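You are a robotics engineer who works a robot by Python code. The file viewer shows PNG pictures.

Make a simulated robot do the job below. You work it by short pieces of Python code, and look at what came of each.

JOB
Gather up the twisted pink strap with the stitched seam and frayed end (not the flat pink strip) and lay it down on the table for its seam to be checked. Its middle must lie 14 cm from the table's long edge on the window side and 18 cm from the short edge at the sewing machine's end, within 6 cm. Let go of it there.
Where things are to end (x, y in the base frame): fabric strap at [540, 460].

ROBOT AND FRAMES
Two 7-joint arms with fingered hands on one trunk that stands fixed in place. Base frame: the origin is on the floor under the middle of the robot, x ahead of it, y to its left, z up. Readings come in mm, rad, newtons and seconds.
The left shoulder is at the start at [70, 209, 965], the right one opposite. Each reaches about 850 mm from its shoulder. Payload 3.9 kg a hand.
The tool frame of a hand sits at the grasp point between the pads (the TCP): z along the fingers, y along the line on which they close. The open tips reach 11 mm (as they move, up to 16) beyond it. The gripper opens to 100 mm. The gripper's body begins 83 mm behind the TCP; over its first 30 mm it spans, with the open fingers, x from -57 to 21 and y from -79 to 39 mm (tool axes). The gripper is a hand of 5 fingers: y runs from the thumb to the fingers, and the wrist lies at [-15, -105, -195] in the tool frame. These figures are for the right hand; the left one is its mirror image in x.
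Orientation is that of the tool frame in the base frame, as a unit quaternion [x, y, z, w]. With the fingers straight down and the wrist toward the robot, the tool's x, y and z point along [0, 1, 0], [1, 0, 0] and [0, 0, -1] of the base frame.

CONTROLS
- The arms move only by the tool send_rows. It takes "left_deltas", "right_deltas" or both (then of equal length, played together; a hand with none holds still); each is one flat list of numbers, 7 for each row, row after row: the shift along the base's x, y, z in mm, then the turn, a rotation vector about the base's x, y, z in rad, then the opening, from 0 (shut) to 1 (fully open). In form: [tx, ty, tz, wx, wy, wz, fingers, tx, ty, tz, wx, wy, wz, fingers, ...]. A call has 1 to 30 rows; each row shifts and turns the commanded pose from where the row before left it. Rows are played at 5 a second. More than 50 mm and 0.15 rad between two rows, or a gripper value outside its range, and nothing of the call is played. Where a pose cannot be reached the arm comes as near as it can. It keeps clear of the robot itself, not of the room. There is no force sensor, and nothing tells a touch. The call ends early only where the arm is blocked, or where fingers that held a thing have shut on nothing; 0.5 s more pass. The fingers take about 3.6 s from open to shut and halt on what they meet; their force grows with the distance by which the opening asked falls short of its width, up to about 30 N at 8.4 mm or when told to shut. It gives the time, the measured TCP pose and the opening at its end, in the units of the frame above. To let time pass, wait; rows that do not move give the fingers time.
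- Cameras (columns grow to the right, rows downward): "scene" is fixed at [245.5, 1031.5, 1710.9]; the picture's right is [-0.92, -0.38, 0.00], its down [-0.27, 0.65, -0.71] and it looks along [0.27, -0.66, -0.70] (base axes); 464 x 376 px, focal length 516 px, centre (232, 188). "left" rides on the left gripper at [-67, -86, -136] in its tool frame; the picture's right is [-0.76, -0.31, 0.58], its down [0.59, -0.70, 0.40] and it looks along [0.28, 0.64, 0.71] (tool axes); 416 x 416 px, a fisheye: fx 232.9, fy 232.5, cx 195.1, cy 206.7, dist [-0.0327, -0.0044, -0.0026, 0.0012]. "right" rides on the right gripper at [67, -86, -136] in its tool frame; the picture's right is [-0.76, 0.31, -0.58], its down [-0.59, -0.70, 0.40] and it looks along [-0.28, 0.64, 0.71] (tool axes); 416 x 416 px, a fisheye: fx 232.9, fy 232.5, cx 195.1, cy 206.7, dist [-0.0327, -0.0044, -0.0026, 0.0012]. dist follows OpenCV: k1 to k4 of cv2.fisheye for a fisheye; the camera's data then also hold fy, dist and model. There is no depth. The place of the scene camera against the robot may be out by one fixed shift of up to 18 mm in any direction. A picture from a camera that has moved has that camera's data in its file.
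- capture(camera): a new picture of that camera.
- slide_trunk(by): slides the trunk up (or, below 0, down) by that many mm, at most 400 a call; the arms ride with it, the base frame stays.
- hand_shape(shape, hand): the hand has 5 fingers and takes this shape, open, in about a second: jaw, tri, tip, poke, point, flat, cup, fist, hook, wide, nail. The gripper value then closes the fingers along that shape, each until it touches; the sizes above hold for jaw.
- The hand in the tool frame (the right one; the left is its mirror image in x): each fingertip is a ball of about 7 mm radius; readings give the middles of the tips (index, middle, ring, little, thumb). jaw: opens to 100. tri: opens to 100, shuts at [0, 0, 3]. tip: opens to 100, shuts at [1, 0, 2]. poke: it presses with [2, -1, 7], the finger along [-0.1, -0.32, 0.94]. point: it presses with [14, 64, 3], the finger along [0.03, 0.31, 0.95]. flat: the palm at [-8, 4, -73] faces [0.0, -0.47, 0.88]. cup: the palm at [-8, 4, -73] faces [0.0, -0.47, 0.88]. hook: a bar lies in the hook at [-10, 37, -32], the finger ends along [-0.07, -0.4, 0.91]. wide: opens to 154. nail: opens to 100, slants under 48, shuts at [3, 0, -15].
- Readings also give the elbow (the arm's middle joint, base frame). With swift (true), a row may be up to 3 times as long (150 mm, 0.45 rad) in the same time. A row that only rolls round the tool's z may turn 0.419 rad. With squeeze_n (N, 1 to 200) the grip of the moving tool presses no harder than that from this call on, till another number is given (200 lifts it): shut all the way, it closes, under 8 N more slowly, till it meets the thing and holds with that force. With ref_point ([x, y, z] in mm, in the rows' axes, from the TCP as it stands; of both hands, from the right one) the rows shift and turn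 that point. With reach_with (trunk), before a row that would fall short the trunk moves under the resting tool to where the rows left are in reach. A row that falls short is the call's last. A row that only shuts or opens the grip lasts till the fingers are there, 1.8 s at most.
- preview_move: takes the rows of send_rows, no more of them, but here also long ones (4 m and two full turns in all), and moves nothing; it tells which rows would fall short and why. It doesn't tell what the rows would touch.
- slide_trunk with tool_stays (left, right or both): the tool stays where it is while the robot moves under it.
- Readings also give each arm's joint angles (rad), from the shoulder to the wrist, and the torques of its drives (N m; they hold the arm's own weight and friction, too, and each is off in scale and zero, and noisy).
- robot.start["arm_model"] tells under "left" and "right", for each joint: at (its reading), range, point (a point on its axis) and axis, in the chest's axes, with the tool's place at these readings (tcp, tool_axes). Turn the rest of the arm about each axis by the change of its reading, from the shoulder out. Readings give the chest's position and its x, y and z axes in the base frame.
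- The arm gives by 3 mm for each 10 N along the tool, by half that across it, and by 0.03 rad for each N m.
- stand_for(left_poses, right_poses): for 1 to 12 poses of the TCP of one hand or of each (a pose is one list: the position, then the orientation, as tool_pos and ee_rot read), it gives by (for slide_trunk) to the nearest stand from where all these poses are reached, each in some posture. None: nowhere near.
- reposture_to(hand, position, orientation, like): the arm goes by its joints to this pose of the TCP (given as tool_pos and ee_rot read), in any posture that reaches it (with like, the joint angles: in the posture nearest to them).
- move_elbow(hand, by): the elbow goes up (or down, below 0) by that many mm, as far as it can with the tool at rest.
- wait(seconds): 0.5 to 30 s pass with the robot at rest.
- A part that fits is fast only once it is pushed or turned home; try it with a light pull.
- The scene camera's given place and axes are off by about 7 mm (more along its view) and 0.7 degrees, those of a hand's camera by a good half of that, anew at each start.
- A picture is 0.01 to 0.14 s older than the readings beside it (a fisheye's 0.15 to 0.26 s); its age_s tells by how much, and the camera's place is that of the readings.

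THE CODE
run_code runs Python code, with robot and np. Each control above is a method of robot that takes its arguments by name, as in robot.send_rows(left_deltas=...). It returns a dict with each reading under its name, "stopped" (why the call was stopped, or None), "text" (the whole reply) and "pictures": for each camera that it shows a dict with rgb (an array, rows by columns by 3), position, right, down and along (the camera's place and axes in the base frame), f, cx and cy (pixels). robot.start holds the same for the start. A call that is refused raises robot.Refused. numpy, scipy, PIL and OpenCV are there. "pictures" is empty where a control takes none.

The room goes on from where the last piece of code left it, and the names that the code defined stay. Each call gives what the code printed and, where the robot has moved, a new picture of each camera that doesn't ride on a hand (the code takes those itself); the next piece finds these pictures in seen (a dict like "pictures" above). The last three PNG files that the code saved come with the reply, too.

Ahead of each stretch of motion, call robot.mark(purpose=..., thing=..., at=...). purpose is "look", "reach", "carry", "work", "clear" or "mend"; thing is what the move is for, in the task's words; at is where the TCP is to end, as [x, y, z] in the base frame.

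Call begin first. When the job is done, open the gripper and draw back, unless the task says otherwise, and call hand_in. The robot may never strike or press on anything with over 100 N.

Request:
begin()

```text
The code runs in /workdir/runs/start0.
t: 0.0
left_tool_pos: [395.6, 481.1, 1124.5]
left_ee_rot: [0.511, 0.86, 0.001, 0.0]
left_opening: 99.9
left_shape: jaw
left_fingertips: [[-5.7, 55.1, 0.0], [10.2, 57.1, 4.4], [28.3, 57.9, 0.3], [42.8, 53.9, -21.1], [0.0, -58.6, 2.6]]
left_joint angles: [2.854, 1.365, 1.248, 1.587, -0.663, -2.611, 1.592]
left_joint torques: [6.39, -10.78, 5.74, -1.0, -0.43, -0.03, -0.03]
left_elbow: [102.5, 485.3, 1046.0]
right_tool_pos: [598.1, -0.4, 1026.0]
right_ee_rot: [0.511, 0.859, 0.0, 0.0]
right_opening: 99.9
right_shape: jaw
right_fingertips: [[6.1, 55.3, 0.0], [-11.3, 57.5, 3.3], [-28.0, 56.6, 0.0], [-42.3, 53.3, -21.3], [0.5, -57.6, 2.7]]
right_joint angles: [2.766, -0.012, 0.414, 1.311, 0.199, -0.977, 0.133]
right_joint torques: [12.69, 4.12, 2.02, -7.0, 0.1, 0.68, 0.03]
right_elbow: [200.1, -195.6, 1221.0]
trunk travel left (down, up): [-606.0, 234.0]
chest position: [0.8, -0.5, 965.7]
chest axes: [[1.0, 0.0, 0.0], [0.0, 1.0, 0.0], [0.0, 0.0, 1.0]]
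at 0 s; pictures: scene
```

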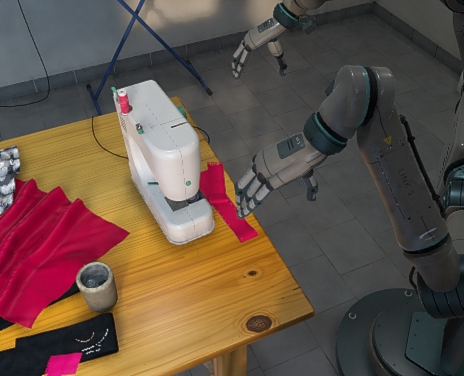

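```python
from PIL import Image
import cv2
print(robot.start.keys())
print(robot.start['text'])
print(robot.start['arm_model'])
P={}
for c in ['scene','left','right']:
    r=robot.capture(camera=c)
    p=r['pictures'][c]; P[c]=p
    print(c,{k:v for k,v in p.items() if k!='rgb'})
    im=Image.fromarray(p['rgb']); im=im.resize((im.width*3,im.height*3),Image.LANCZOS); im.save(f'{c}0.png')
```

```text
dict_keys(['stopped', 'text', 't', 'left_tool_pos', 'left_ee_rot', 'left_opening', 'left_shape', 'left_fingertips', 'left_joint angles', 'left_joint torques', 'left_elbow', 'right_tool_pos', 'right_ee_rot', 'right_opening', 'right_shape', 'right_fingertips', 'right_joint angles', 'right_joint torques', 'right_elbow', 'trunk travel left (down, up)', 'chest position', 'chest axes', 'pictures', 'arm_model'])
t: 0.0
left_tool_pos: [395.6, 481.1, 1124.5]
left_ee_rot: [0.511, 0.86, 0.001, 0.0]
left_opening: 99.9
left_shape: jaw
left_fingertips: [[-5.7, 55.1, 0.0], [10.2, 57.1, 4.4], [28.3, 57.9, 0.3], [42.8, 53.9, -21.1], [0.0, -58.6, 2.6]]
left_joint angles: [2.854, 1.365, 1.248, 1.587, -0.663, -2.611, 1.592]
left_joint torques: [6.39, -10.78, 5.74, -1.0, -0.43, -0.03, -0.03]
left_elbow: [102.5, 485.3, 1046.0]
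right_tool_pos: [598.1, -0.4, 1026.0]
right_ee_rot: [0.511, 0.859, 0.0, 0.0]
right_opening: 99.9
right_shape: jaw
right_fingertips: [[6.1, 55.3, 0.0], [-11.3, 57.5, 3.3], [-28.0, 56.6, 0.0], [-42.3, 53.3, -21.3], [0.5, -57.6, 2.7]]
right_joint angles: [2.766, -0.012, 0.414, 1.311, 0.199, -0.977, 0.133]
right_joint torques: [12.69, 4.12, 2.02, -7.0, 0.1, 0.68, 0.03]
right_elbow: [200.1, -195.6, 1221.0]
trunk travel left (down, up): [-606.0, 234.0]
chest position: [0.8, -0.5, 965.7]
chest axes: [[1.0, 0.0, 0.0], [0.0, 1.0, 0.0], [0.0, 0.0, 1.0]]
{'left': {'at': [2.85326, 1.36572, 1.24861, 1.58668, -0.66253, -2.61189, 1.59174], 'range': [[-1.15192, 2.96706], [-0.40143, 2.56563], [-2.56563, 2.56563], [0.03491, 2.51327], [-2.86234, 2.86234], [-2.86234, 2.86234], [-3.00197, 3.00197]], 'point': [[70.0, 139.5, 0.0], [70.0, 208.7, 0.0], [75.0, 293.4, 16.9], [103.5, 485.1, 80.0], [166.6, 491.5, 172.1], [296.4, 443.7, 354.7], [325.5, 459.6, 310.8]], 'axis': [[0.0, -1.0, 0.0], [-0.9587, 0.0, 0.2843], [-0.0579, -0.979, -0.1953], [0.8213, 0.0645, -0.5669], [-0.5666, 0.2087, -0.7971], [-0.8797, -0.4595, -0.1225], [-0.5288, -0.2889, 0.7981]], 'slides': [False, False, False, False, False, False, False], 'tcp': [396.0, 481.1, 159.9], 'tool_axes': [[-0.4791, 0.8778, 0.0003], [0.8778, 0.4791, 0.0009], [0.0007, 0.0007, -1.0]]}, 'right': {'at': [2.76565, -0.01274, 0.41417, 1.31144, 0.19827, -0.97791, 0.13282], 'range': [[-1.15192, 2.96706], [-0.40143, 2.56563], [-2.56563, 2.56563], [0.03491, 2.51327], [-2.86234, 2.86234], [-2.86234, 2.86234], [-3.00197, 3.00197]], 'point': [[70.0, -139.5, 0.0], [70.0, -208.8, 0.0], [101.7, -207.7, 80.4], [201.0, -193.2, 257.9], [303.7, -153.6, 277.3], [513.4, -63.8, 256.5], [542.5, -47.9, 212.6]], 'axis': [[0.0, -1.0, 0.0], [0.9301, 0.0, -0.3672], [0.3672, 0.0127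, 0.9301], [-0.3785, 0.9154, 0.137], [0.9154, 0.3921, -0.0909], [0.7558, -0.5655, -0.33], [0.5284, 0.2879, -0.7987]], 'slides': [False, False, False, False, False, False, False], 'tcp': [598.6, -0.3, 61.5], 'tool_axes': [[-0.479, 0.8778, -0.0005], [0.8778, 0.479, -0.0001], [0.0002, -0.0005, -1.0]]}}
scene {'position': array([ 245.5, 1031.5, 1710.9]), 'right': array([-0.9236, -0.3834,  0.    ]), 'down': array([-0.2695,  0.6492, -0.7113]), 'along': array([ 0.2727, -0.6569, -0.7029]), 'f': 516.5, 'cx': 232.0, 'cy': 188.0, 'age_s': 0.091}
left {'position': array([ 352.2,  381.2, 1261.4]), 'right': array([ 0.095 , -0.8116, -0.5765]), 'down': array([-0.8989,  0.1789, -0.4   ]), 'along': array([ 0.4278,  0.5562, -0.7125]), 'f': 232.9, 'cx': 195.1, 'cy': 206.7, 'fy': 232.5, 'dist': array([-0.0327, -0.0044, -0.0026,  0.0012]), 'model': 'fisheye', 'age_s': 0.208}
right {'position': array([ 493.1,   16.7, 1161.1]), 'right': array([ 0.6314, -0.5173,  0.5777]), 'down': array([-0.3357, -0.8539, -0.3978]), 'along': array([ 0.6991,  0.0572, -0.7128]), 'f': 232.9, 'cx': 195.1, 'cy': 206.7, 'fy': 232.5, 'dist': array([-0.0327, -0.0044, -0.0026,  0.0012]), 'model': 'fisheye', 'age_s': 0.201}
at 0 s; pictures: scene0.png, left0.png, right0.png
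```

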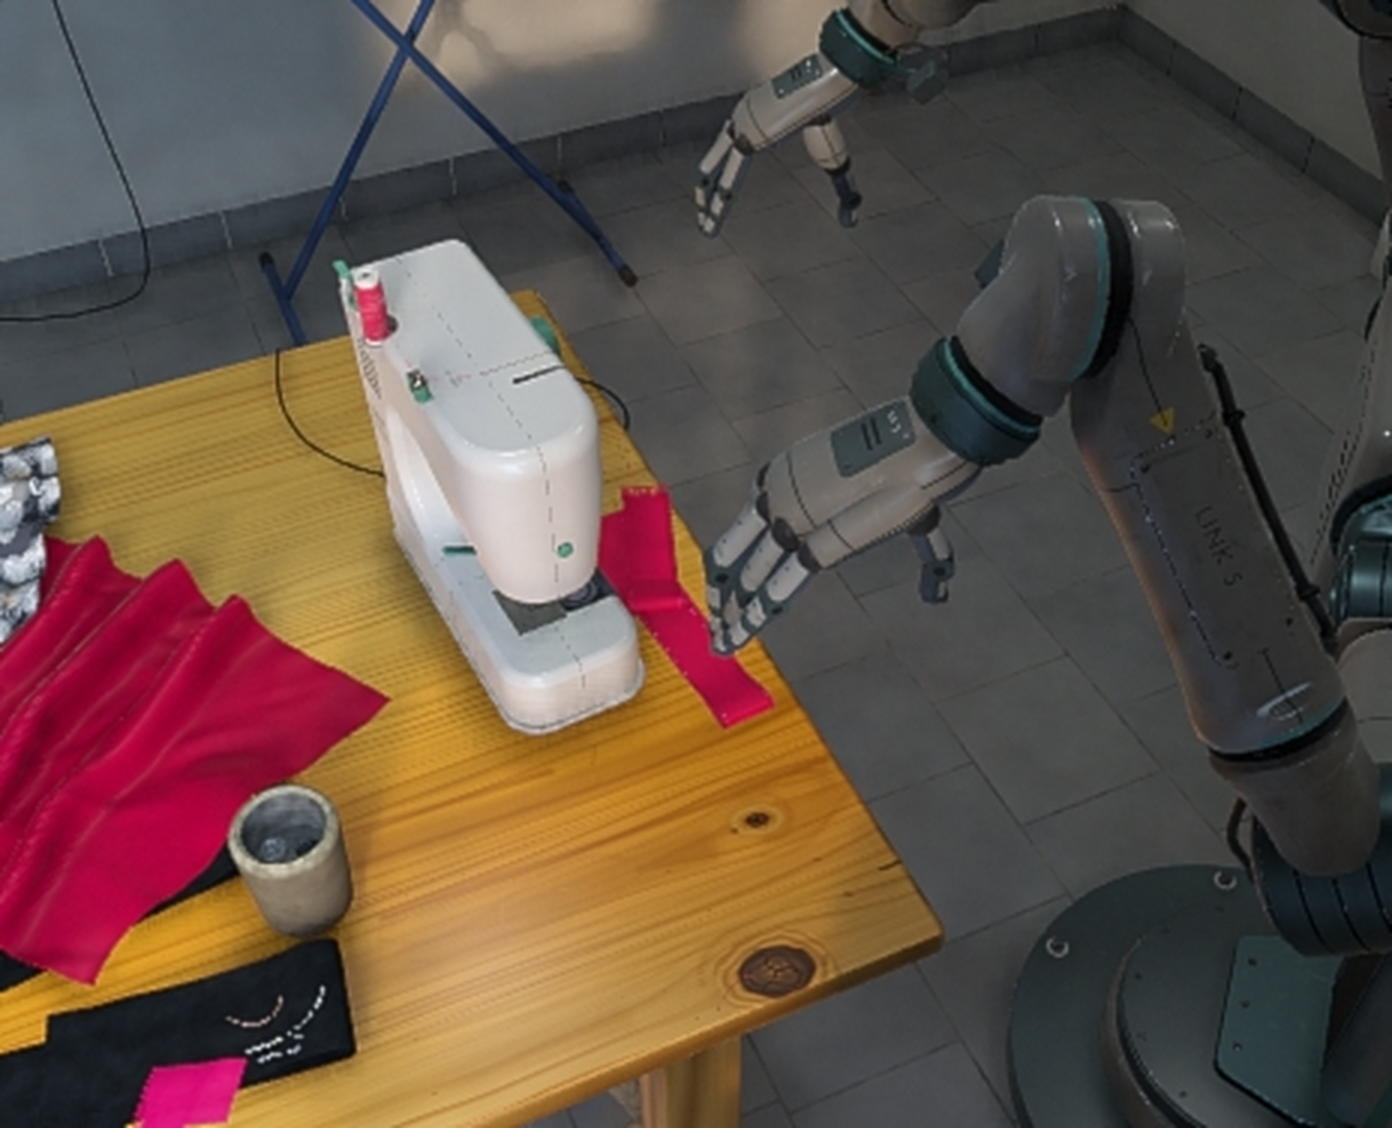

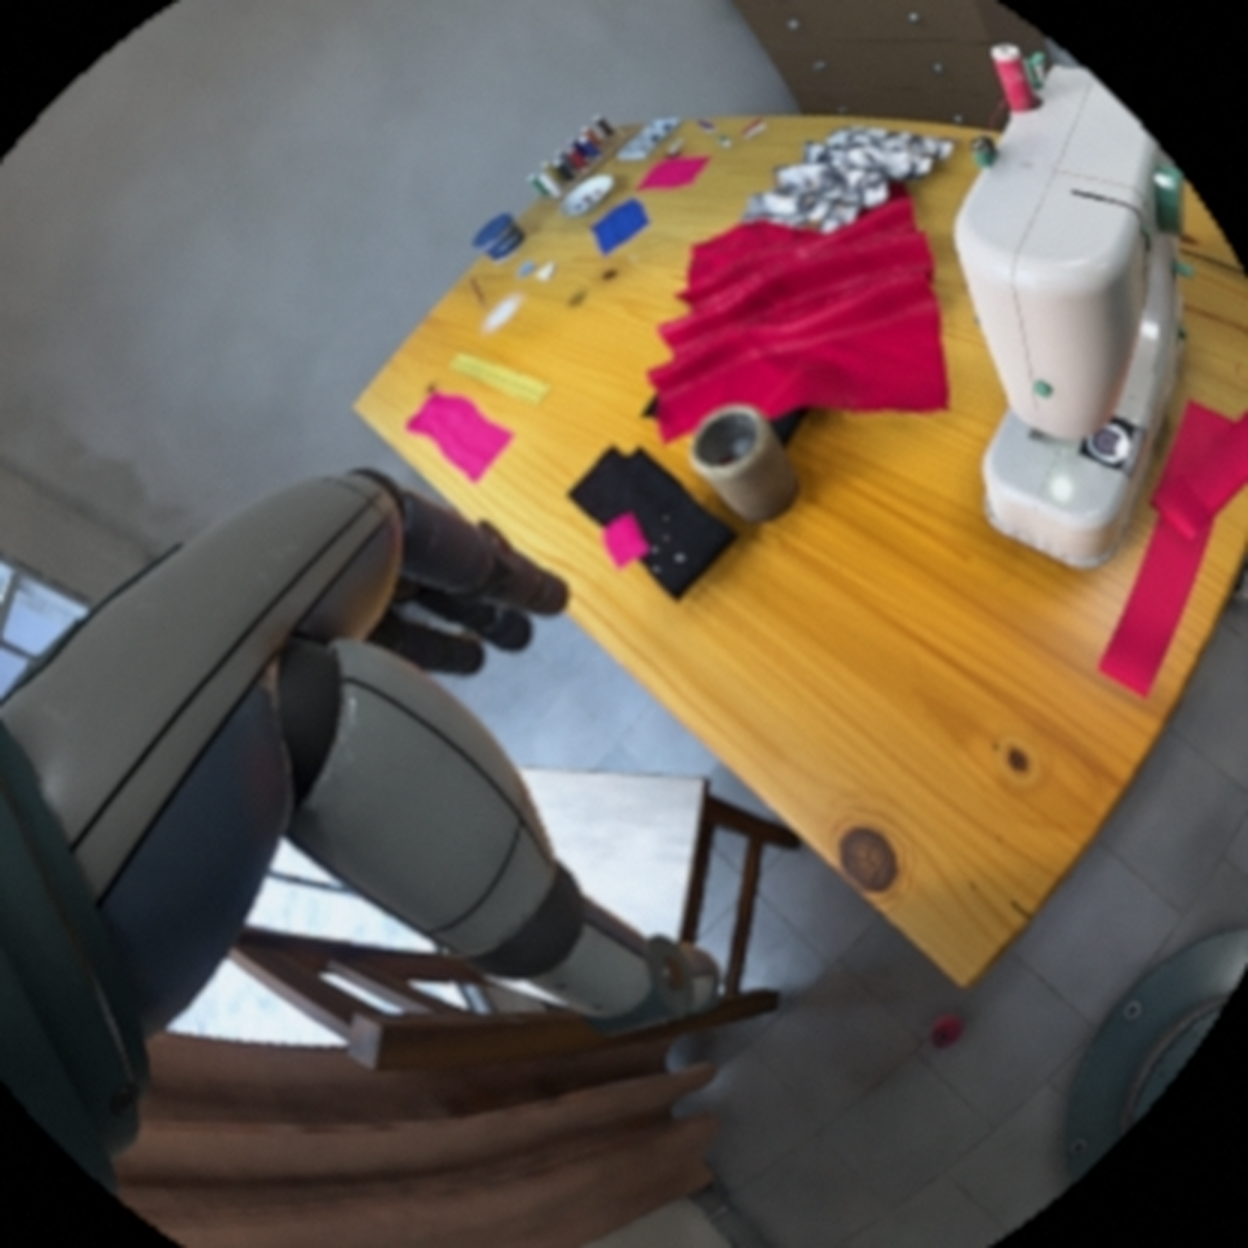

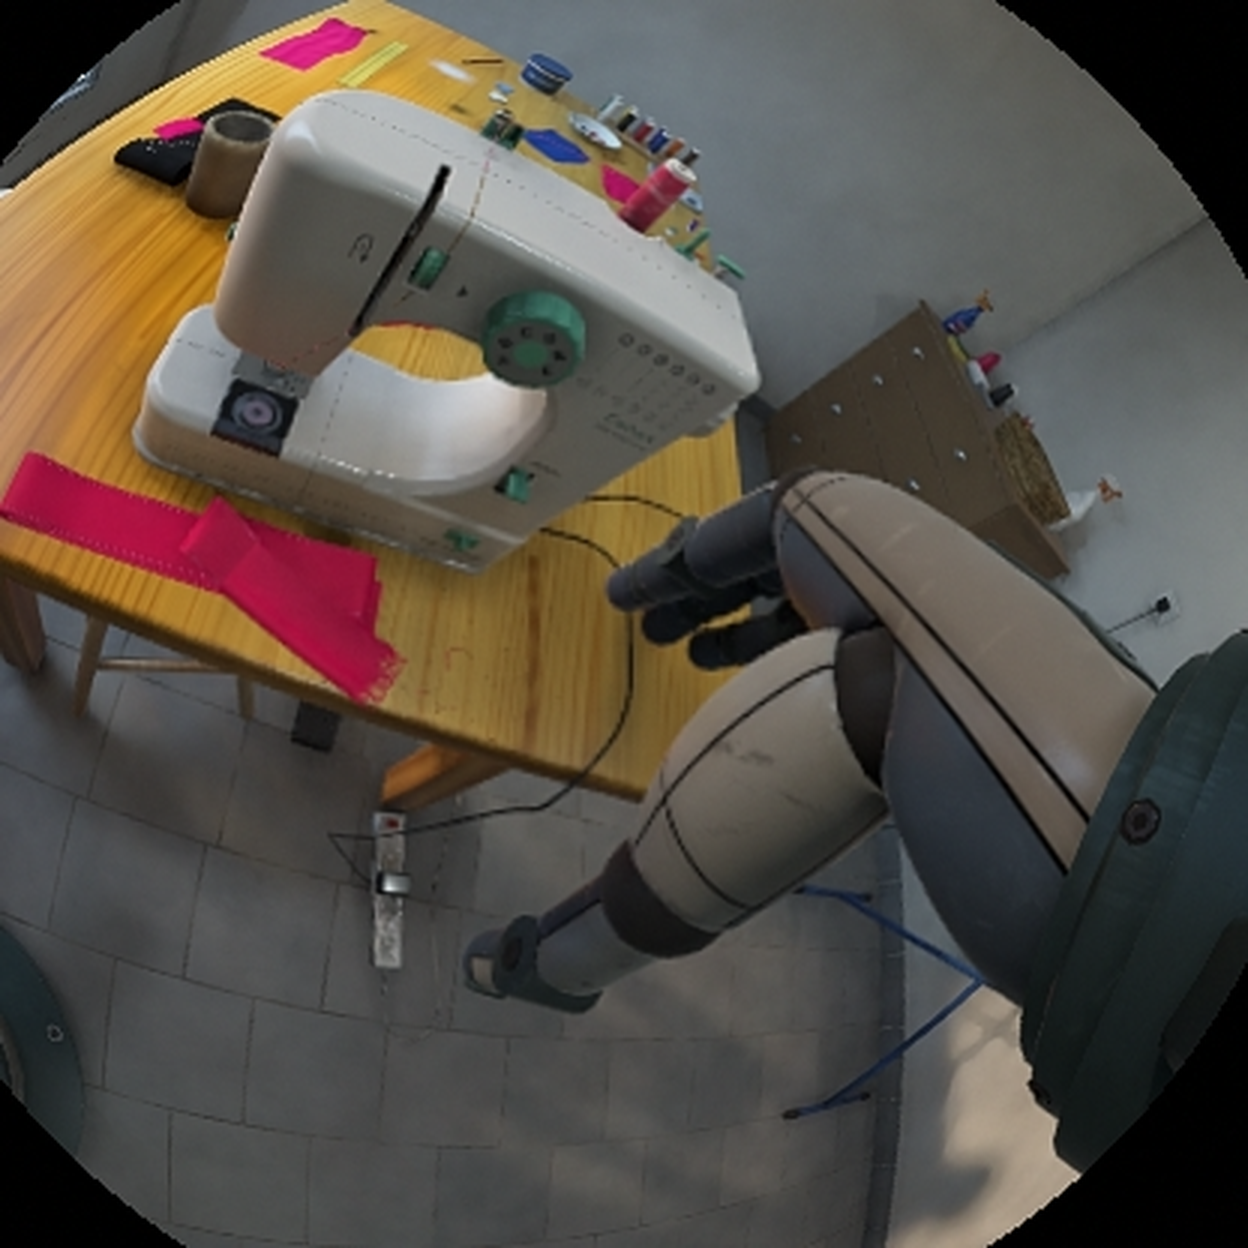

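```python
def ray(p,u,v):
    if p.get('model')=='fisheye':
        K=np.array([[p['f'],0,p['cx']],[0,p['fy'],p['cy']],[0,0,1.]])
        x=(u-p['cx'])/p['f']; y=(v-p['cy'])/p['fy']
        td=np.hypot(x,y); th=td; k=p['dist']
        for i in range(20):
            f=th*(1+k[0]*th**2+k[1]*th**4+k[2]*th**6+k[3]*th**8)-td
            df=1+3*k[0]*th**2+5*k[1]*th**4+7*k[2]*th**6+9*k[3]*th**8
            th-=f/df
        s=np.sin(th)/max(td,1e-9)
        d=x*s*p['right']+y*s*p['down']+np.cos(th)*p['along']
    else:
        d=(u-p['cx'])/p['f']*p['right']+(v-p['cy'])/p['f']*p['down']+p['along']
    return np.array(p['position'],float),d/np.linalg.norm(d)
def proj(p,X):
    X=np.asarray(X,float); d=X-p['position']
    x=d@p['right'];y=d@p['down'];z=d@p['along']
    if p.get('model')=='fisheye':
        r=np.hypot(x,y); th=np.arctan2(r,z);k=p['dist']
        td=th*(1+k[0]*th**2+k[1]*th**4+k[2]*th**6+k[3]*th**8)
        s=td/np.maximum(r,1e-9)
        return np.stack([p['cx']+p['f']*x*s,p['cy']+p['fy']*y*s],-1)
    return np.stack([p['cx']+p['f']*x/z,p['cy']+p['f']*y/z],-1)
def onz(p,u,v,z):
    o,d=ray(p,u,v); return o+d*(z-o[2])/d[2]
def tri(obs):
    A=np.zeros((3,3));b=np.zeros(3);R=[]
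    for p,u,v in obs:
        o,d=ray(p,u,v);M=np.eye(3)-np.outer(d,d);A+=M;b+=M@o;R.append((o,M))
    X=np.linalg.solve(A,b)
    return X.round(1),[round(float(np.linalg.norm(M@(X-o))),1) for o,M in R]
def crop(p,box,s,name):
    im=Image.fromarray(p['rgb']).crop(box); im=im.resize((im.width*s,im.height*s),Image.BICUBIC); im.save(name)
def t3(u,v): return ((u+.5)/3-.5,(v+.5)/3-.5)
S,L,R=P['scene'],P['left'],P['right']
print('knot big',tri([(S,*t3(777,970)),(L,*t3(868,859))]))
print('knot small',tri([(S,*t3(757,820)),(L,*t3(1016,759))]))
print('corner',tri([(S,*t3(942,933)),(L,*t3(966,986))]))
print('strip c1',tri([(S,*t3(726,727)),(L,*t3(1099,667)),(R,*t3(30,452))]))
print('strip c2',tri([(S,*t3(774,706)),(L,*t3(1146,697)),(R,*t3(0,515))]))
print('fray',tri([(S,*t3(667,487)),(R,*t3(367,704))]))
print('fray',tri([(S,*t3(622,489)),(R,*t3(404,657))]))
crop(S,(185,145,275,255),11,'a.png')
crop(R,(0,135,150,250),8,'b.png')
crop(L,(346,120,416,245),10,'c.png')
```

```text
knot big (array([408.7, 494.4, 769.3]), [0.5, 0.5])
knot small (array([466.7, 382.7, 769.2]), [0.0, 0.0])
corner (array([312.9, 420.3, 765.2]), [0.6, 0.6])
strip c1 (array([524.5, 309.8, 768.8]), [3.7, 2.8, 6.3])
strip c2 (array([496.2, 274.2, 765.4]), [2.6, 2.9, 3.8])
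fray (array([677.3,  66.5, 768. ]), [1.8, 1.8])
fray (array([716.1,  83.3, 767.6]), [3.3, 3.3])
at 0 s; pictures: a.png, b.png, c.png
```

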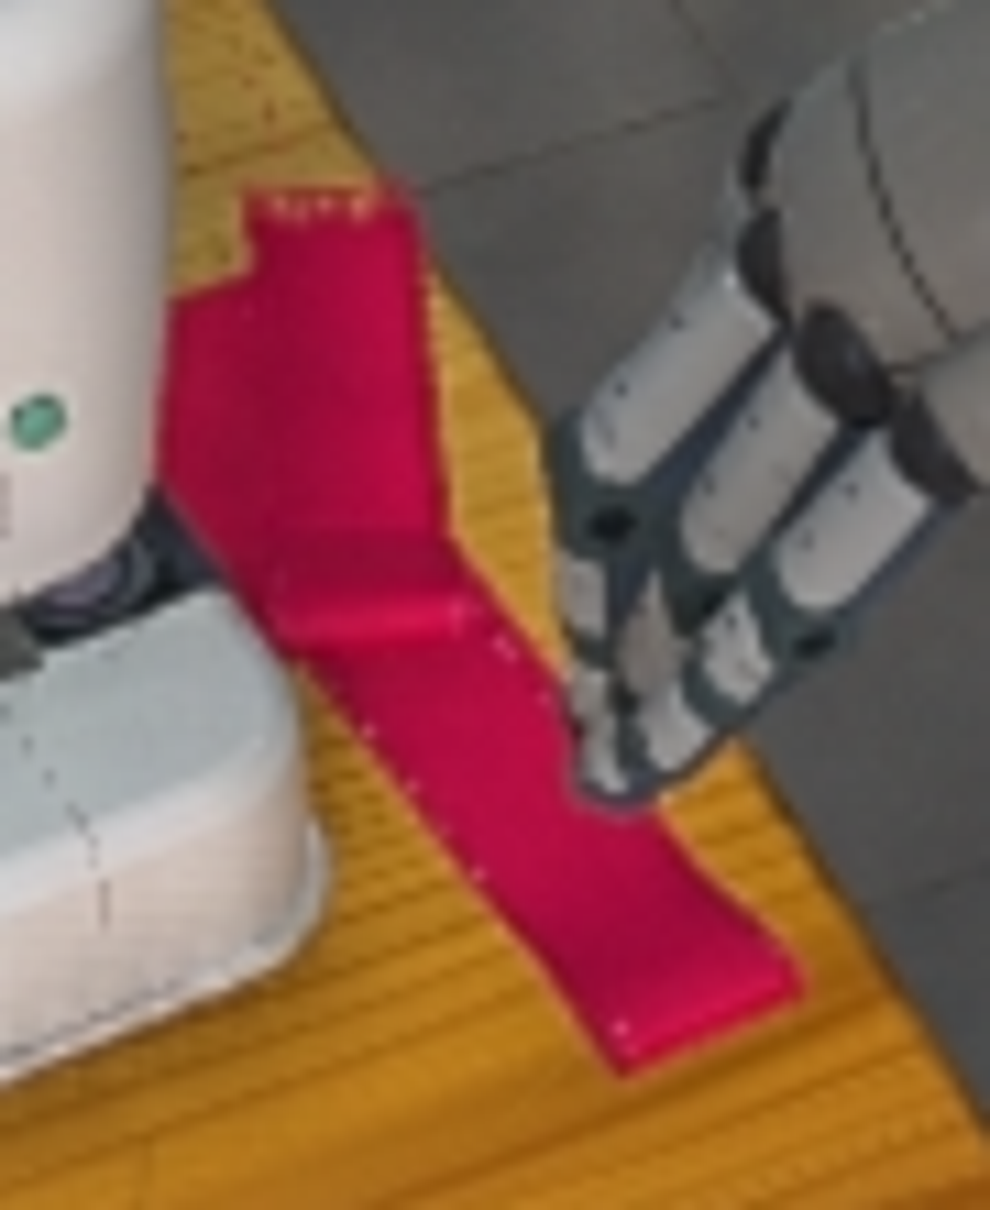

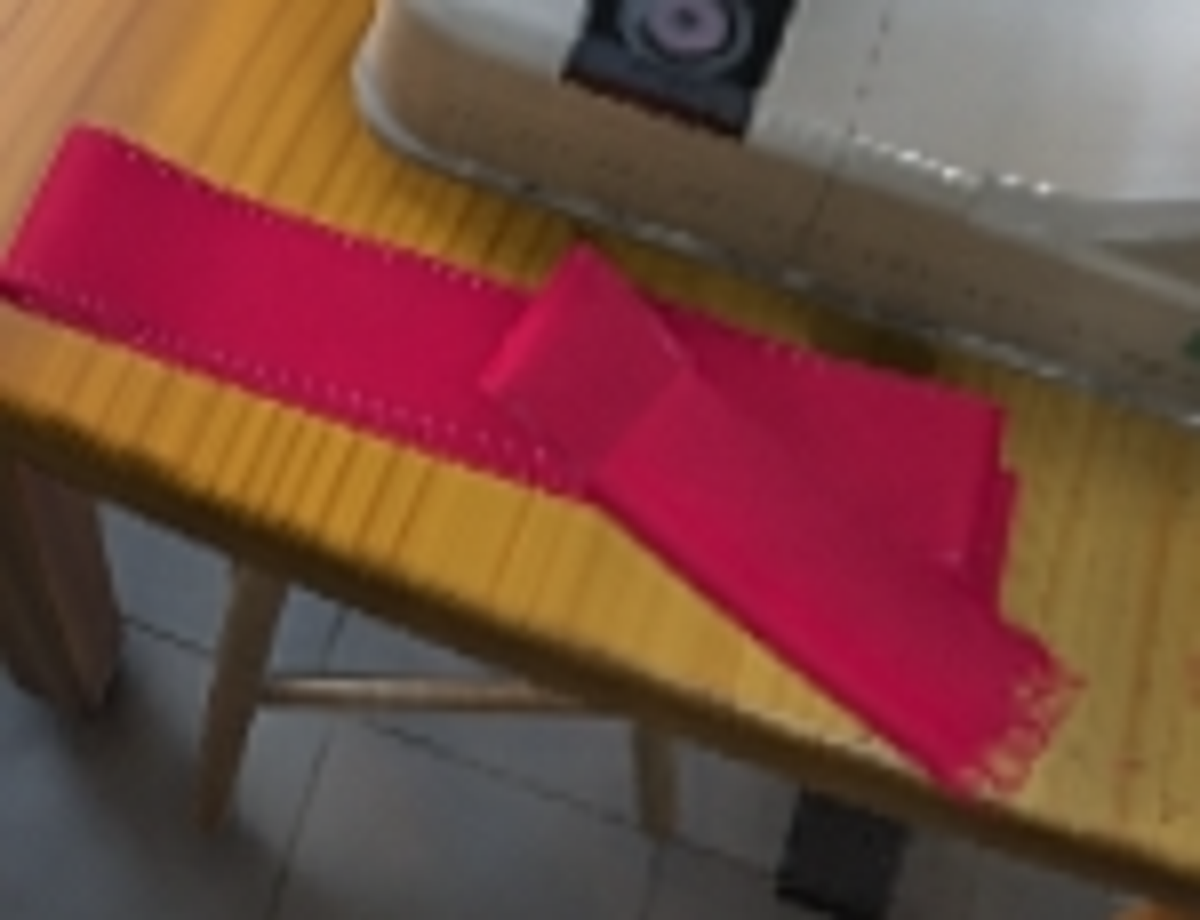

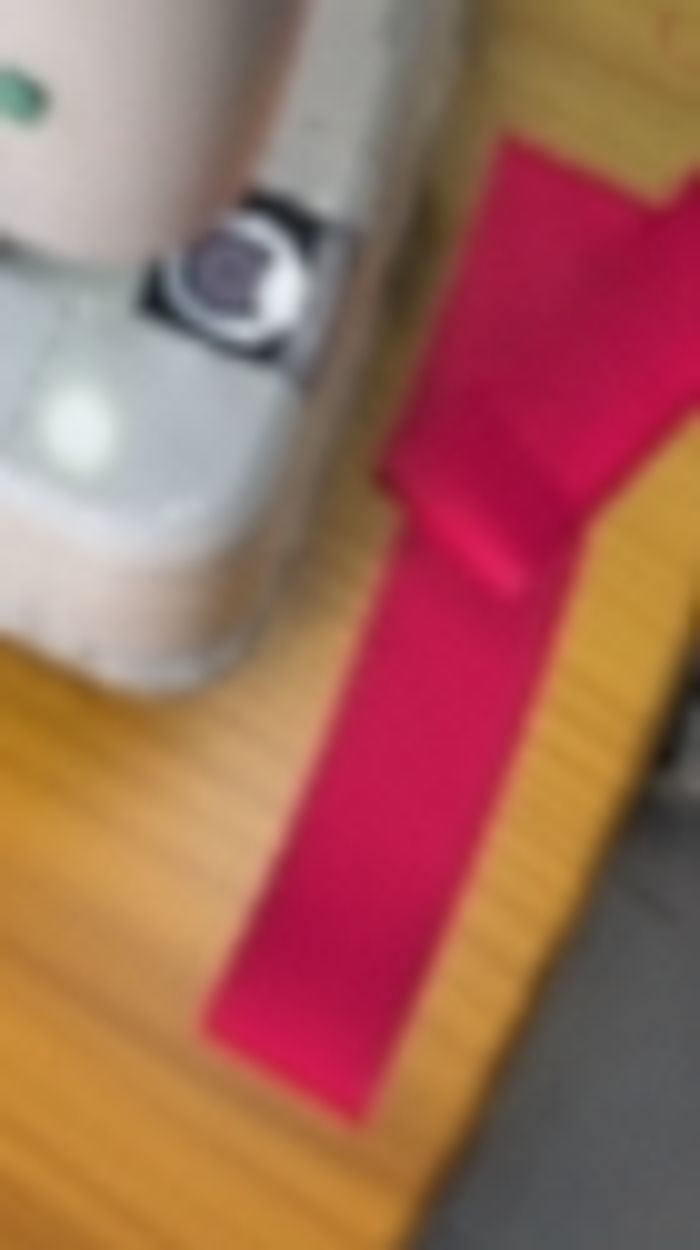

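```python
def cap(c,n=6):
    ps=[robot.capture(camera=c)['pictures'][c] for i in range(n)]
    p=dict(ps[-1]); p['rgb']=np.mean([q['rgb'].astype(float) for q in ps],0).round().astype(np.uint8); return p
def ortho(p,x0,x1,y0,y1,z,s,name=None,grid=50):
    # picture: up = +x, left = +y
    xs=np.arange(x1,x0,-1/s); ys=np.arange(y1,y0,-1/s)
    Y,X=np.meshgrid(ys,xs)
    uv=proj(p,np.stack([X,Y,np.full_like(X,z)],-1)).astype(np.float32)
    im=cv2.remap(p['rgb'],uv[...,0],uv[...,1],cv2.INTER_CUBIC)
    if grid:
        for x in range(int(np.ceil(x0/grid))*grid,int(x1),grid):
            r=int((x1-x)*s); cv2.line(im,(0,r),(im.shape[1],r),(0,255,255),1); cv2.putText(im,str(x),(2,r-2),0,.5,(255,255,255),1)
        for y in range(int(np.ceil(y0/grid))*grid,int(y1),grid):
            c=int((y1-y)*s); cv2.line(im,(c,0),(c,im.shape[0]),(0,255,255),1); cv2.putText(im,str(y),(c+2,12),0,.5,(255,255,255),1)
    if name: Image.fromarray(im).save(name)
    return im
S,L,R=cap('scene'),cap('left'),cap('right')
ortho(S,280,950,-100,750,767,1.5,'a.png')
ortho(R,450,800,0,400,767,3,'b.png')
ortho(L,280,1700,-200,1300,767,.8,'c.png',grid=100)
```

```text
at 0 s; pictures: a.png, b.png, c.png
```

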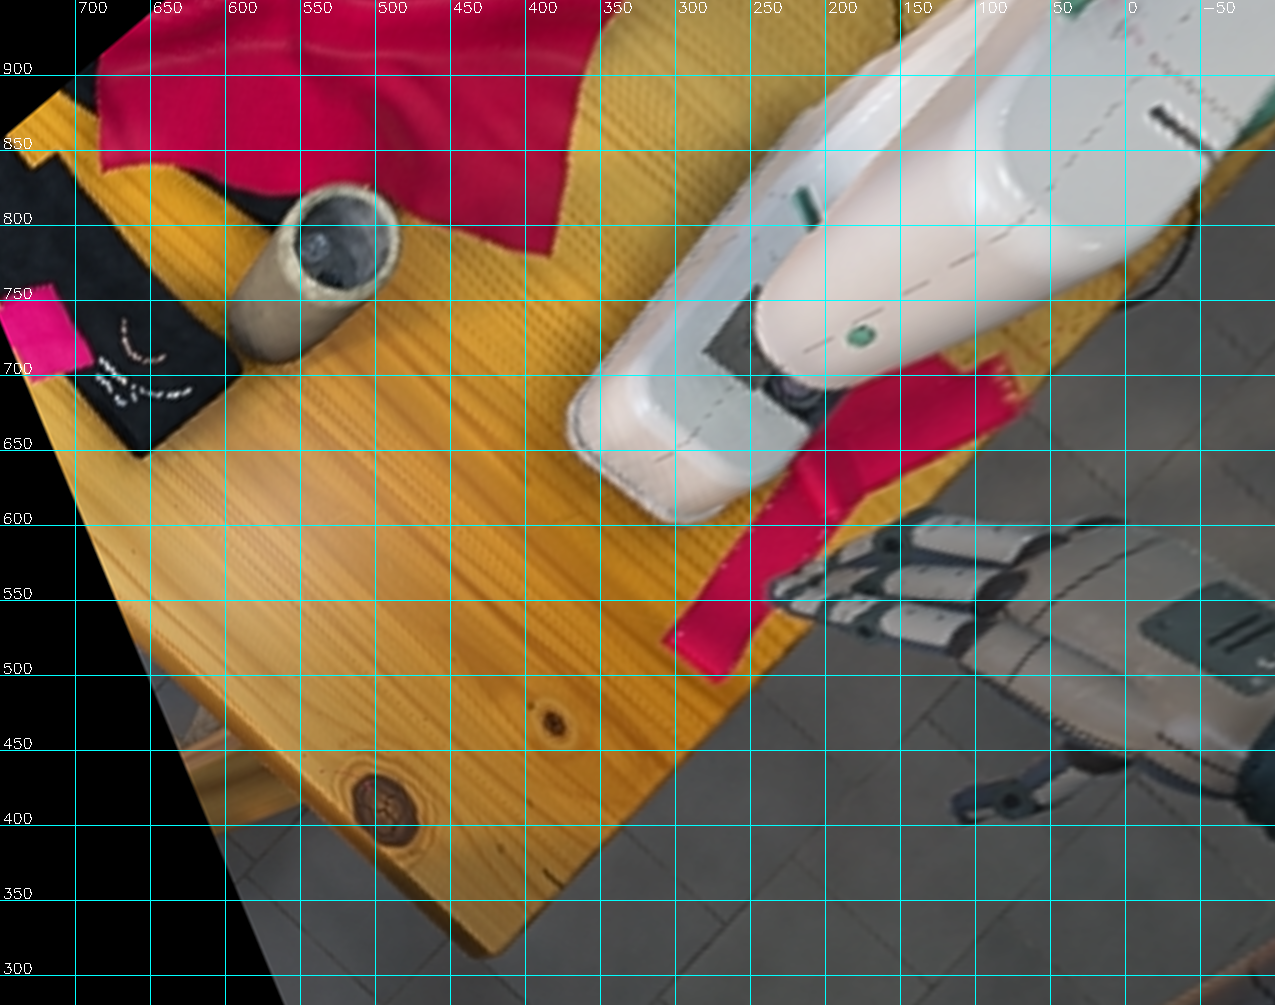

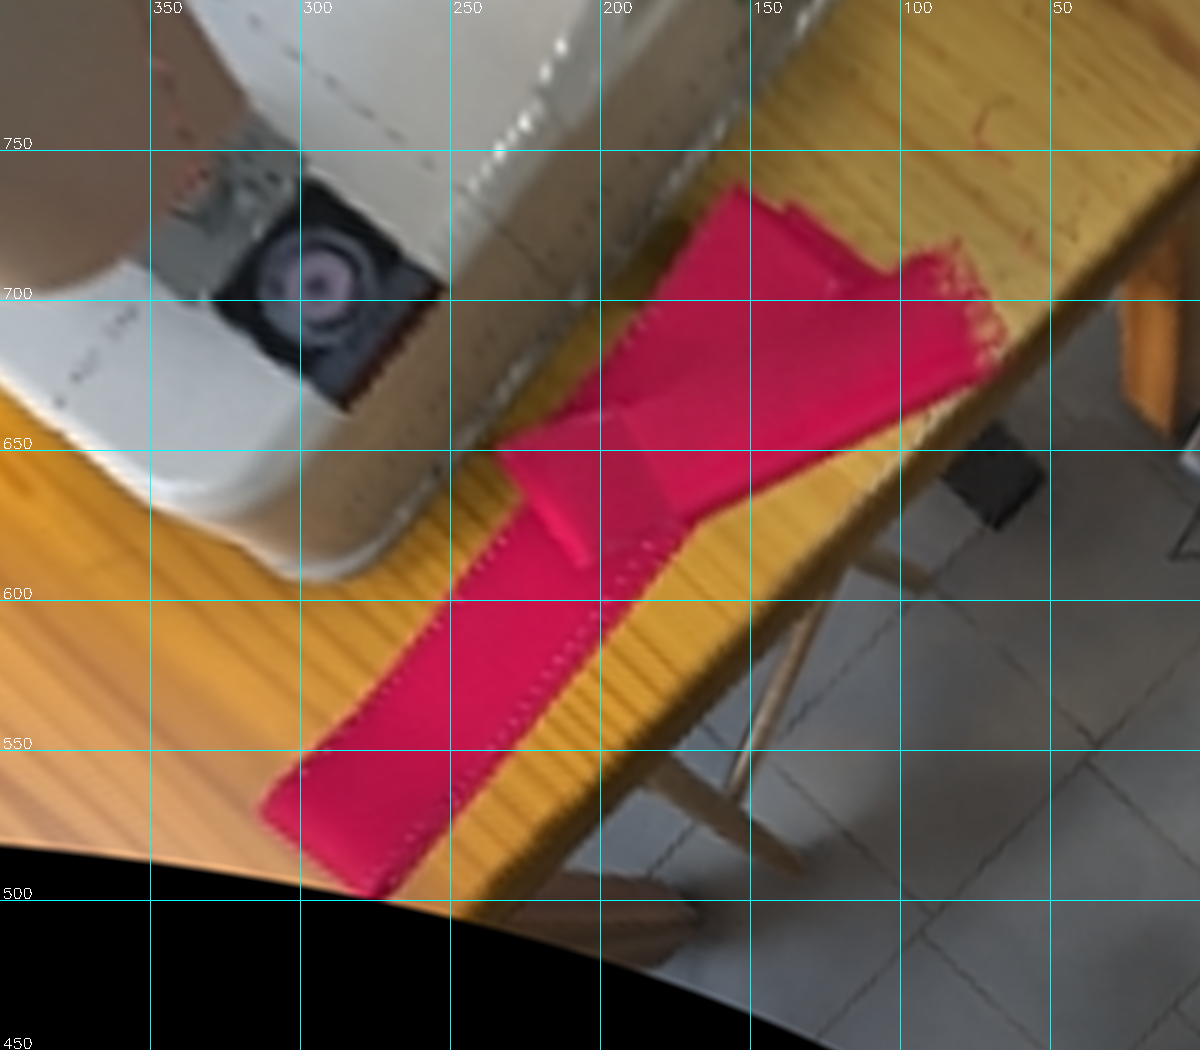

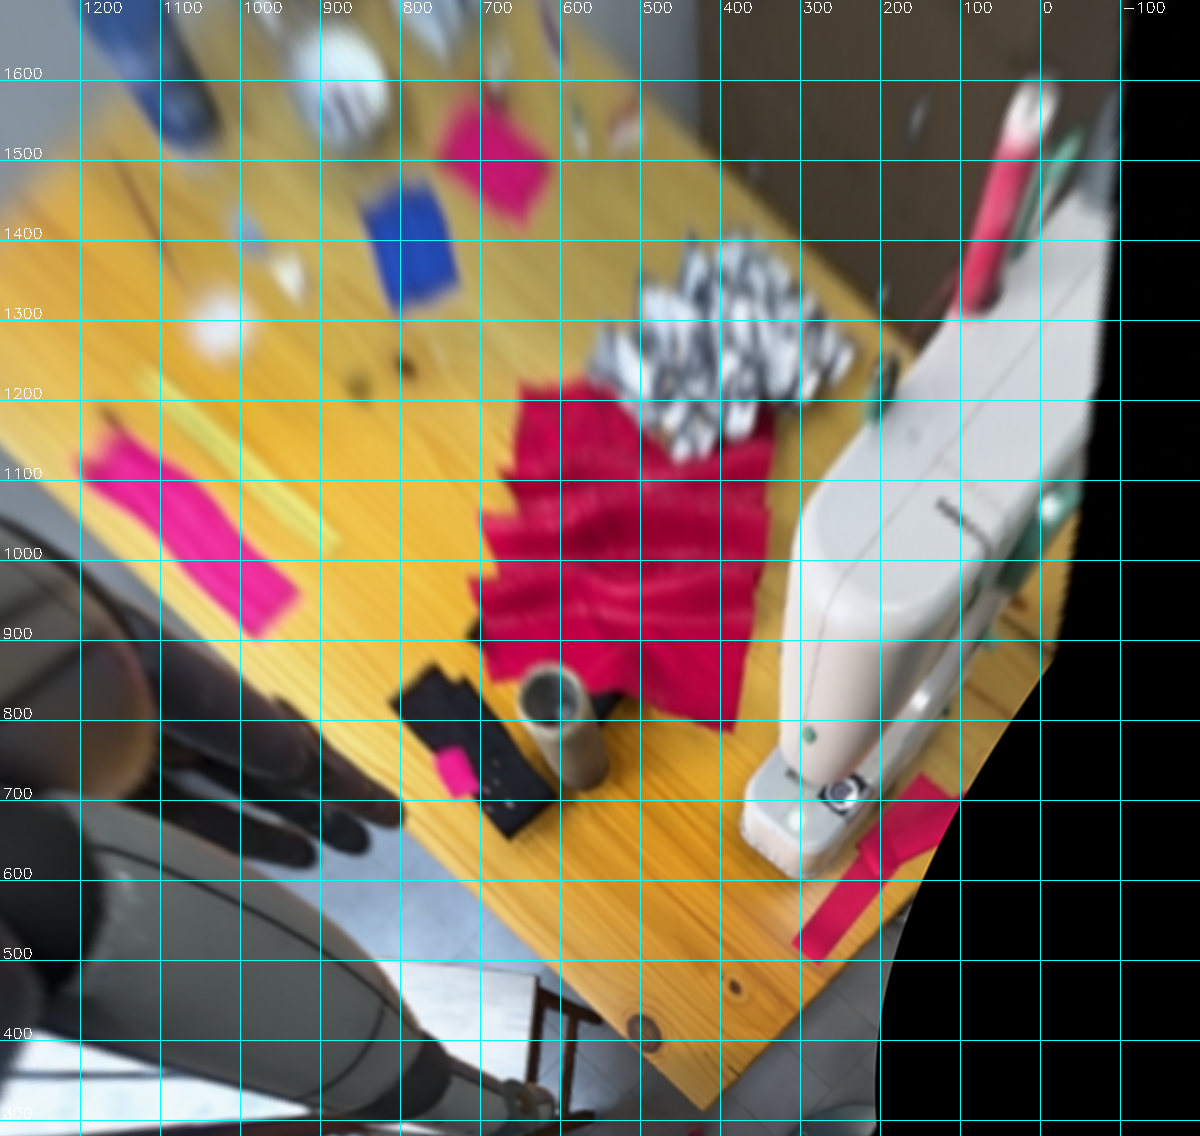

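```python
def cs(u,v): return (185+(u+.5)/11-.5,145+(v+.5)/11-.5)
def cr(u,v): return (0+(u+.5)/8-.5,135+(v+.5)/8-.5)
def cl(u,v): return (346+(u+.5)/10-.5,120+(v+.5)/10-.5)
print('loop near',tri([(S,*cs(465,612)),(L,*cl(520,590)),(R,*cr(482,382))]))
print('loop far',tri([(S,*cs(275,628)),(L,*cl(380,470)),(R,*cr(585,243))]))
print('right corner',tri([(L,*cl(506,130)),(R,*cr(1003,405))]))
print('left end far',tri([(S,*cs(622,1075)),(L,*cl(200,1028)),(R,*cr(75,125))]))
print('left end near',tri([(S,*cs(805,990)),(L,*cl(360,1128)),(R,*cr(0,275))]))
print('bobbin',tri([(S,*t3(578,594)),(L,*t3(1105,441)),(R,*t3(257,412))]))
print('slot top',tri([(S,*t3(514,381)),(L,*t3(1073,192)),(R,*t3(446,167))]))
print('spool top',tri([(S,*t3(366,274)),(L,*t3(1005,49)),(R,*t3(682,169))]))
print('green btn',tri([(S,*t3(565,549)),(L,*t3(1043,388)),(R,*t3(231,232))]))
print('dial',tri([(S,*t3(548,340)),(L,*t3(1172,205)),(R,*t3(533,345))]))
print('lever',tri([(L,*t3(1185,270)),(R,*t3(515,487))]))
print('bobbin front corner1',tri([(L,*cl(305,385)),(R,*cr(562,75))]))
print('bobbin front corner2',tri([(L,*cl(358,232)),(R,*cr(742,135))]))
def enh(p,box,s,name):
    a=p['rgb'][box[1]:box[3],box[0]:box[2]].astype(float)
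    a=cv2.resize(a,None,fx=s,fy=s,interpolation=cv2.INTER_CUBIC)
    g=a.sum(2); g=np.clip((g-190)/(340-190),0,1)*255
    Image.fromarray(g.astype(np.uint8)).save(name)
enh(R,(0,135,150,250),8,'b.png'); enh(S,(185,145,275,255),10,'a.png')
```

```text
loop near (array([605.7, 202.5, 774.3]), [1.8, 2.4, 3.7])
loop far (array([642.4, 228.4, 777.8]), [2.8, 3.8, 4.2])
right corner (array([731.7, 151.8, 775.3]), [1.9, 1.9])
left end far (array([524.1, 311. , 768.7]), [2.4, 2.9, 5.1])
left end near (array([495.6, 276. , 769.6]), [2.6, 3.7, 5.2])
bobbin (array([674.8, 261. , 814.5]), [5.2, 2.4, 4.0])
slot top (array([ 714.2,  253.1, 1012.7]), [1.3, 0.4, 1.4])
spool top (array([ 845.6,  229.2, 1058.8]), [3.1, 2.3, 1.2])
green btn (array([648.1, 316.4, 921.9]), [1.1, 1.1, 1.3])
dial (array([736.8, 160.7, 976.1]), [3.4, 4.7, 2.3])
lever (array([780.5, 131.1, 874.5]), [0.7, 0.7])
bobbin front corner1 (array([642.9, 253.6, 813.8]), [0.3, 0.3])
bobbin front corner2 (array([679.5, 224.4, 814.4]), [0.3, 0.3])
at 0 s; pictures: b.png, a.png
```

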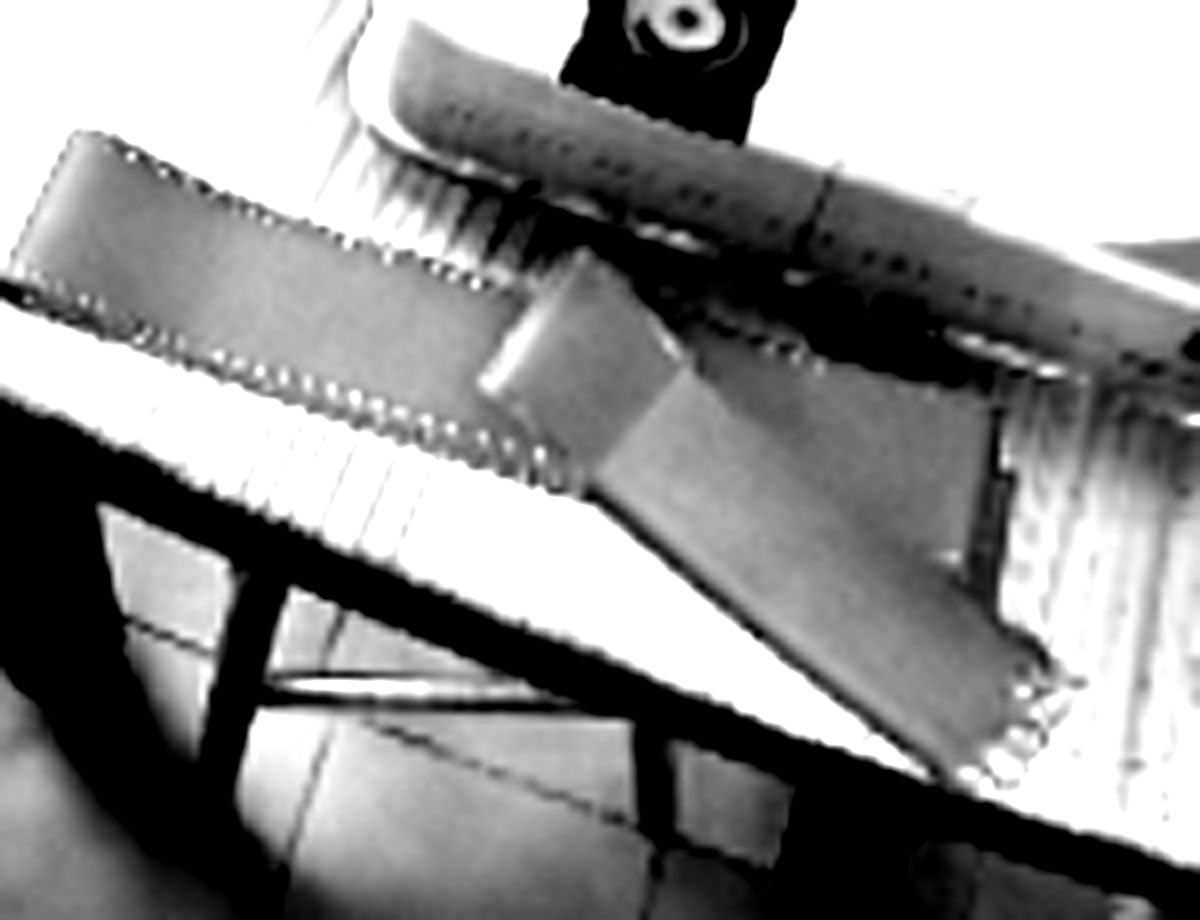

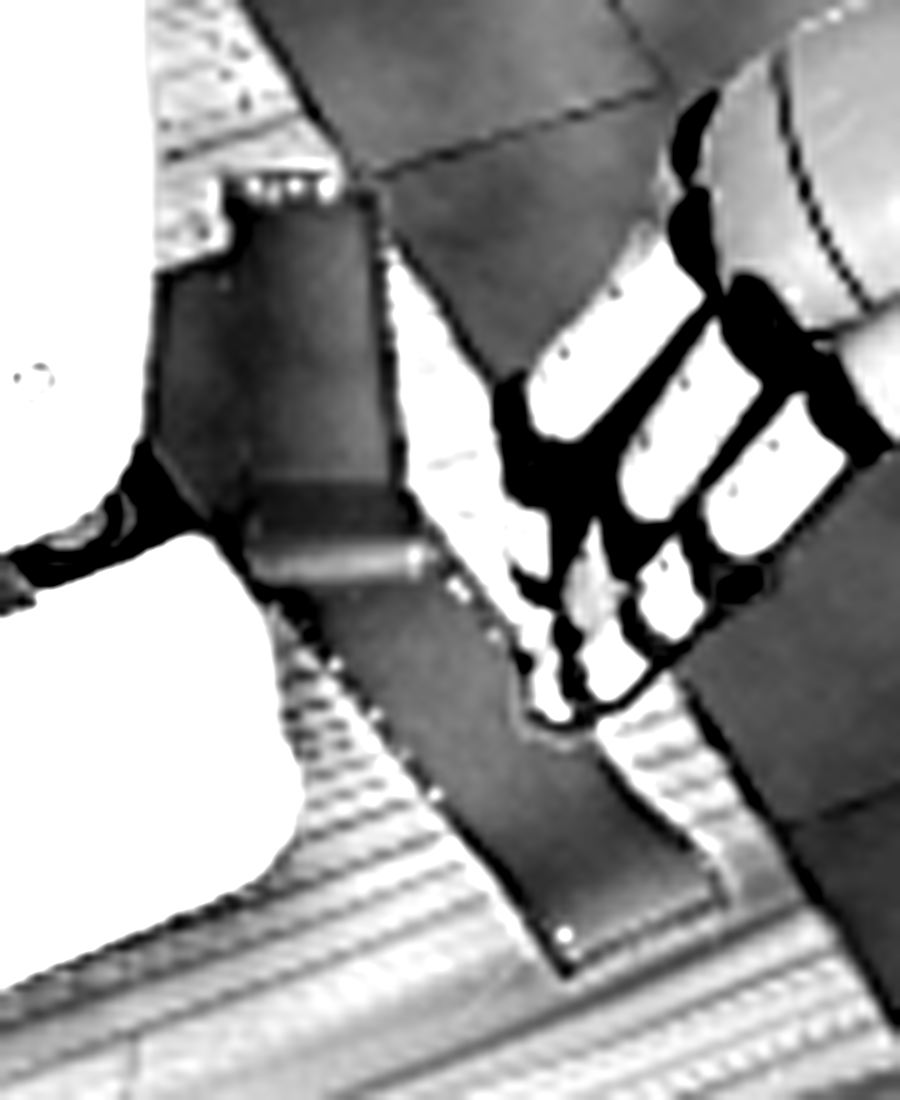

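```python
from scipy.spatial.transform import Rotation as Ro, Slerp
from scipy.interpolate import CubicSpline, PchipInterpolator
yaw0=np.radians(51.7)
N=np.array([np.cos(yaw0),np.sin(yaw0),0]); T=np.array([np.sin(yaw0),-np.cos(yaw0),0]); Z=np.array([0,0,1.])
def W(t,n,z): return t*T+n*N+z*Z
def loc(X): X=np.asarray(X); return np.array([X@T,X@N,X[...,2]]).T.round(1)
def rot(yaw,tilt=0,roll=0):
    y=np.array([np.cos(yaw),np.sin(yaw),0]); z=np.array([0,0,-1.]); x=np.cross(y,z)
    return Ro.from_matrix(np.stack([x,y,z],1))*Ro.from_rotvec([tilt,0,0])*Ro.from_rotvec([0,roll,0])
st=robot.start
cur={'p':np.array(st['left_tool_pos']),'r':Ro.from_quat(st['left_ee_rot']),'g':1.0}
def bez(pts,s):
    pts=[np.asarray(p,float) for p in pts]
    while len(pts)>1: pts=[a+(b-a)*s for a,b in zip(pts[:-1],pts[1:])]
    return pts[0]
def plan(pts,r1,g1,n,c=None,ease=True):
    c=c or cur; rows=[]; p=c['p']; r=c['r']; dv=(r1*c['r'].inv()).as_rotvec()
    for i in range(1,n+1):
        u=i/n; s=(0.35*u+0.65*(3*u*u-2*u**3)) if ease else u
        q=bez([c['p']]+list(pts),s); rr=Ro.from_rotvec(dv*s)*c['r']
        rows+=list(q-p)+list((rr*r.inv()).as_rotvec())+[c['g']+(g1-c['g'])*u]
        p,r=q,rr
    return [float(x) for x in rows],{'p':p,'r':r,'g':g1}
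def show(r):
    for k in ['stopped','t','left_tool_pos','left_ee_rot','left_opening','left_fingertips','left_joint angles','left_joint torques','left_elbow','chest position']: print(k,r.get(k))
    print('local',loc(r['left_tool_pos']))
rows,c1=plan([W(230,500,1040),W(305,525,860)],rot(yaw0),0.62,14)
r2,c2=plan([W(305,546,772)],rot(yaw0),0.62,3,c1)
r3,c3=plan([W(290,535,900)],rot(yaw0),0.62,3,c2)
r4,c4=plan([np.array([495,495,780])],rot(yaw0),0.62,6,c3)
print(robot.preview_move(left_deltas=rows+r2+r3+r4)['text'])
print(np.abs(np.array(rows).reshape(-1,7)).max(0), c1['p'])
```

```text
every row is in reach
left fingertips at the last pose, as now bent (base frame): [[534.0, 535.0, 780.0], [522.0, 547.0, 776.0], [509.0, 558.0, 780.0], [495.0, 564.0, 801.0], [459.0, 449.0, 777.0]]
[1.61090521e+01 3.00994699e+01 2.65950146e+01 1.79066081e-04
 6.21822453e-05 3.80260363e-02 9.72857143e-01] [564.74078471 222.97498983 860.        ]
at 0 s; pictures: scene
```

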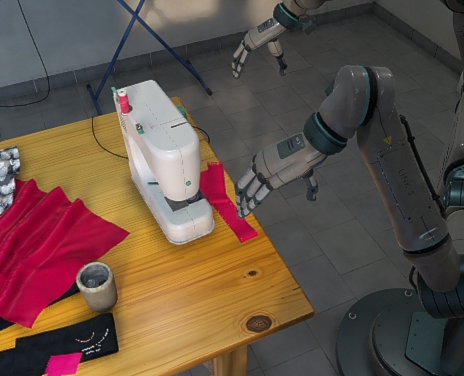

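```python
rows,c1=plan([W(230,500,1040),W(305,528,850)],rot(yaw0),0.64,14)
robot.mark(purpose='reach',thing='twisted pink strap',at=[float(v) for v in W(305,546,772)])
r=robot.send_rows(left_deltas=rows); cur=c1; show(r); rd1=r
S1,L1,R1=cap('scene'),cap('left'),cap('right')
crop(S1,(150,80,330,270),6,'a.png'); crop(L1,(0,0,416,416),3,'b.png'); crop(R1,(0,40,220,260),5,'c.png')
```

```text
stopped None
t 3.3
left_tool_pos [567.4, 225.4, 849.9]
left_ee_rot [0.329, 0.944, -0.001, -0.002]
left_opening 64.2
left_fingertips [[-6.3, 38.0, 4.4], [11.2, 37.4, 4.1], [26.9, 40.0, -0.4], [42.8, 41.0, -15.0], [0.1, -37.8, 2.5]]
left_joint angles [2.185, 0.792, 1.059, 1.826, -1.173, -1.937, 2.464]
left_joint torques [14.98, -1.39, 8.34, -2.76, -0.86, -0.64, 0.0]
left_elbow [260.3, 392.9, 1081.7]
chest position [0.2, -0.2, 966.1]
local [305.6 528.6 849.9]
at 3 s; pictures: scene, a.png, b.png, c.png
```

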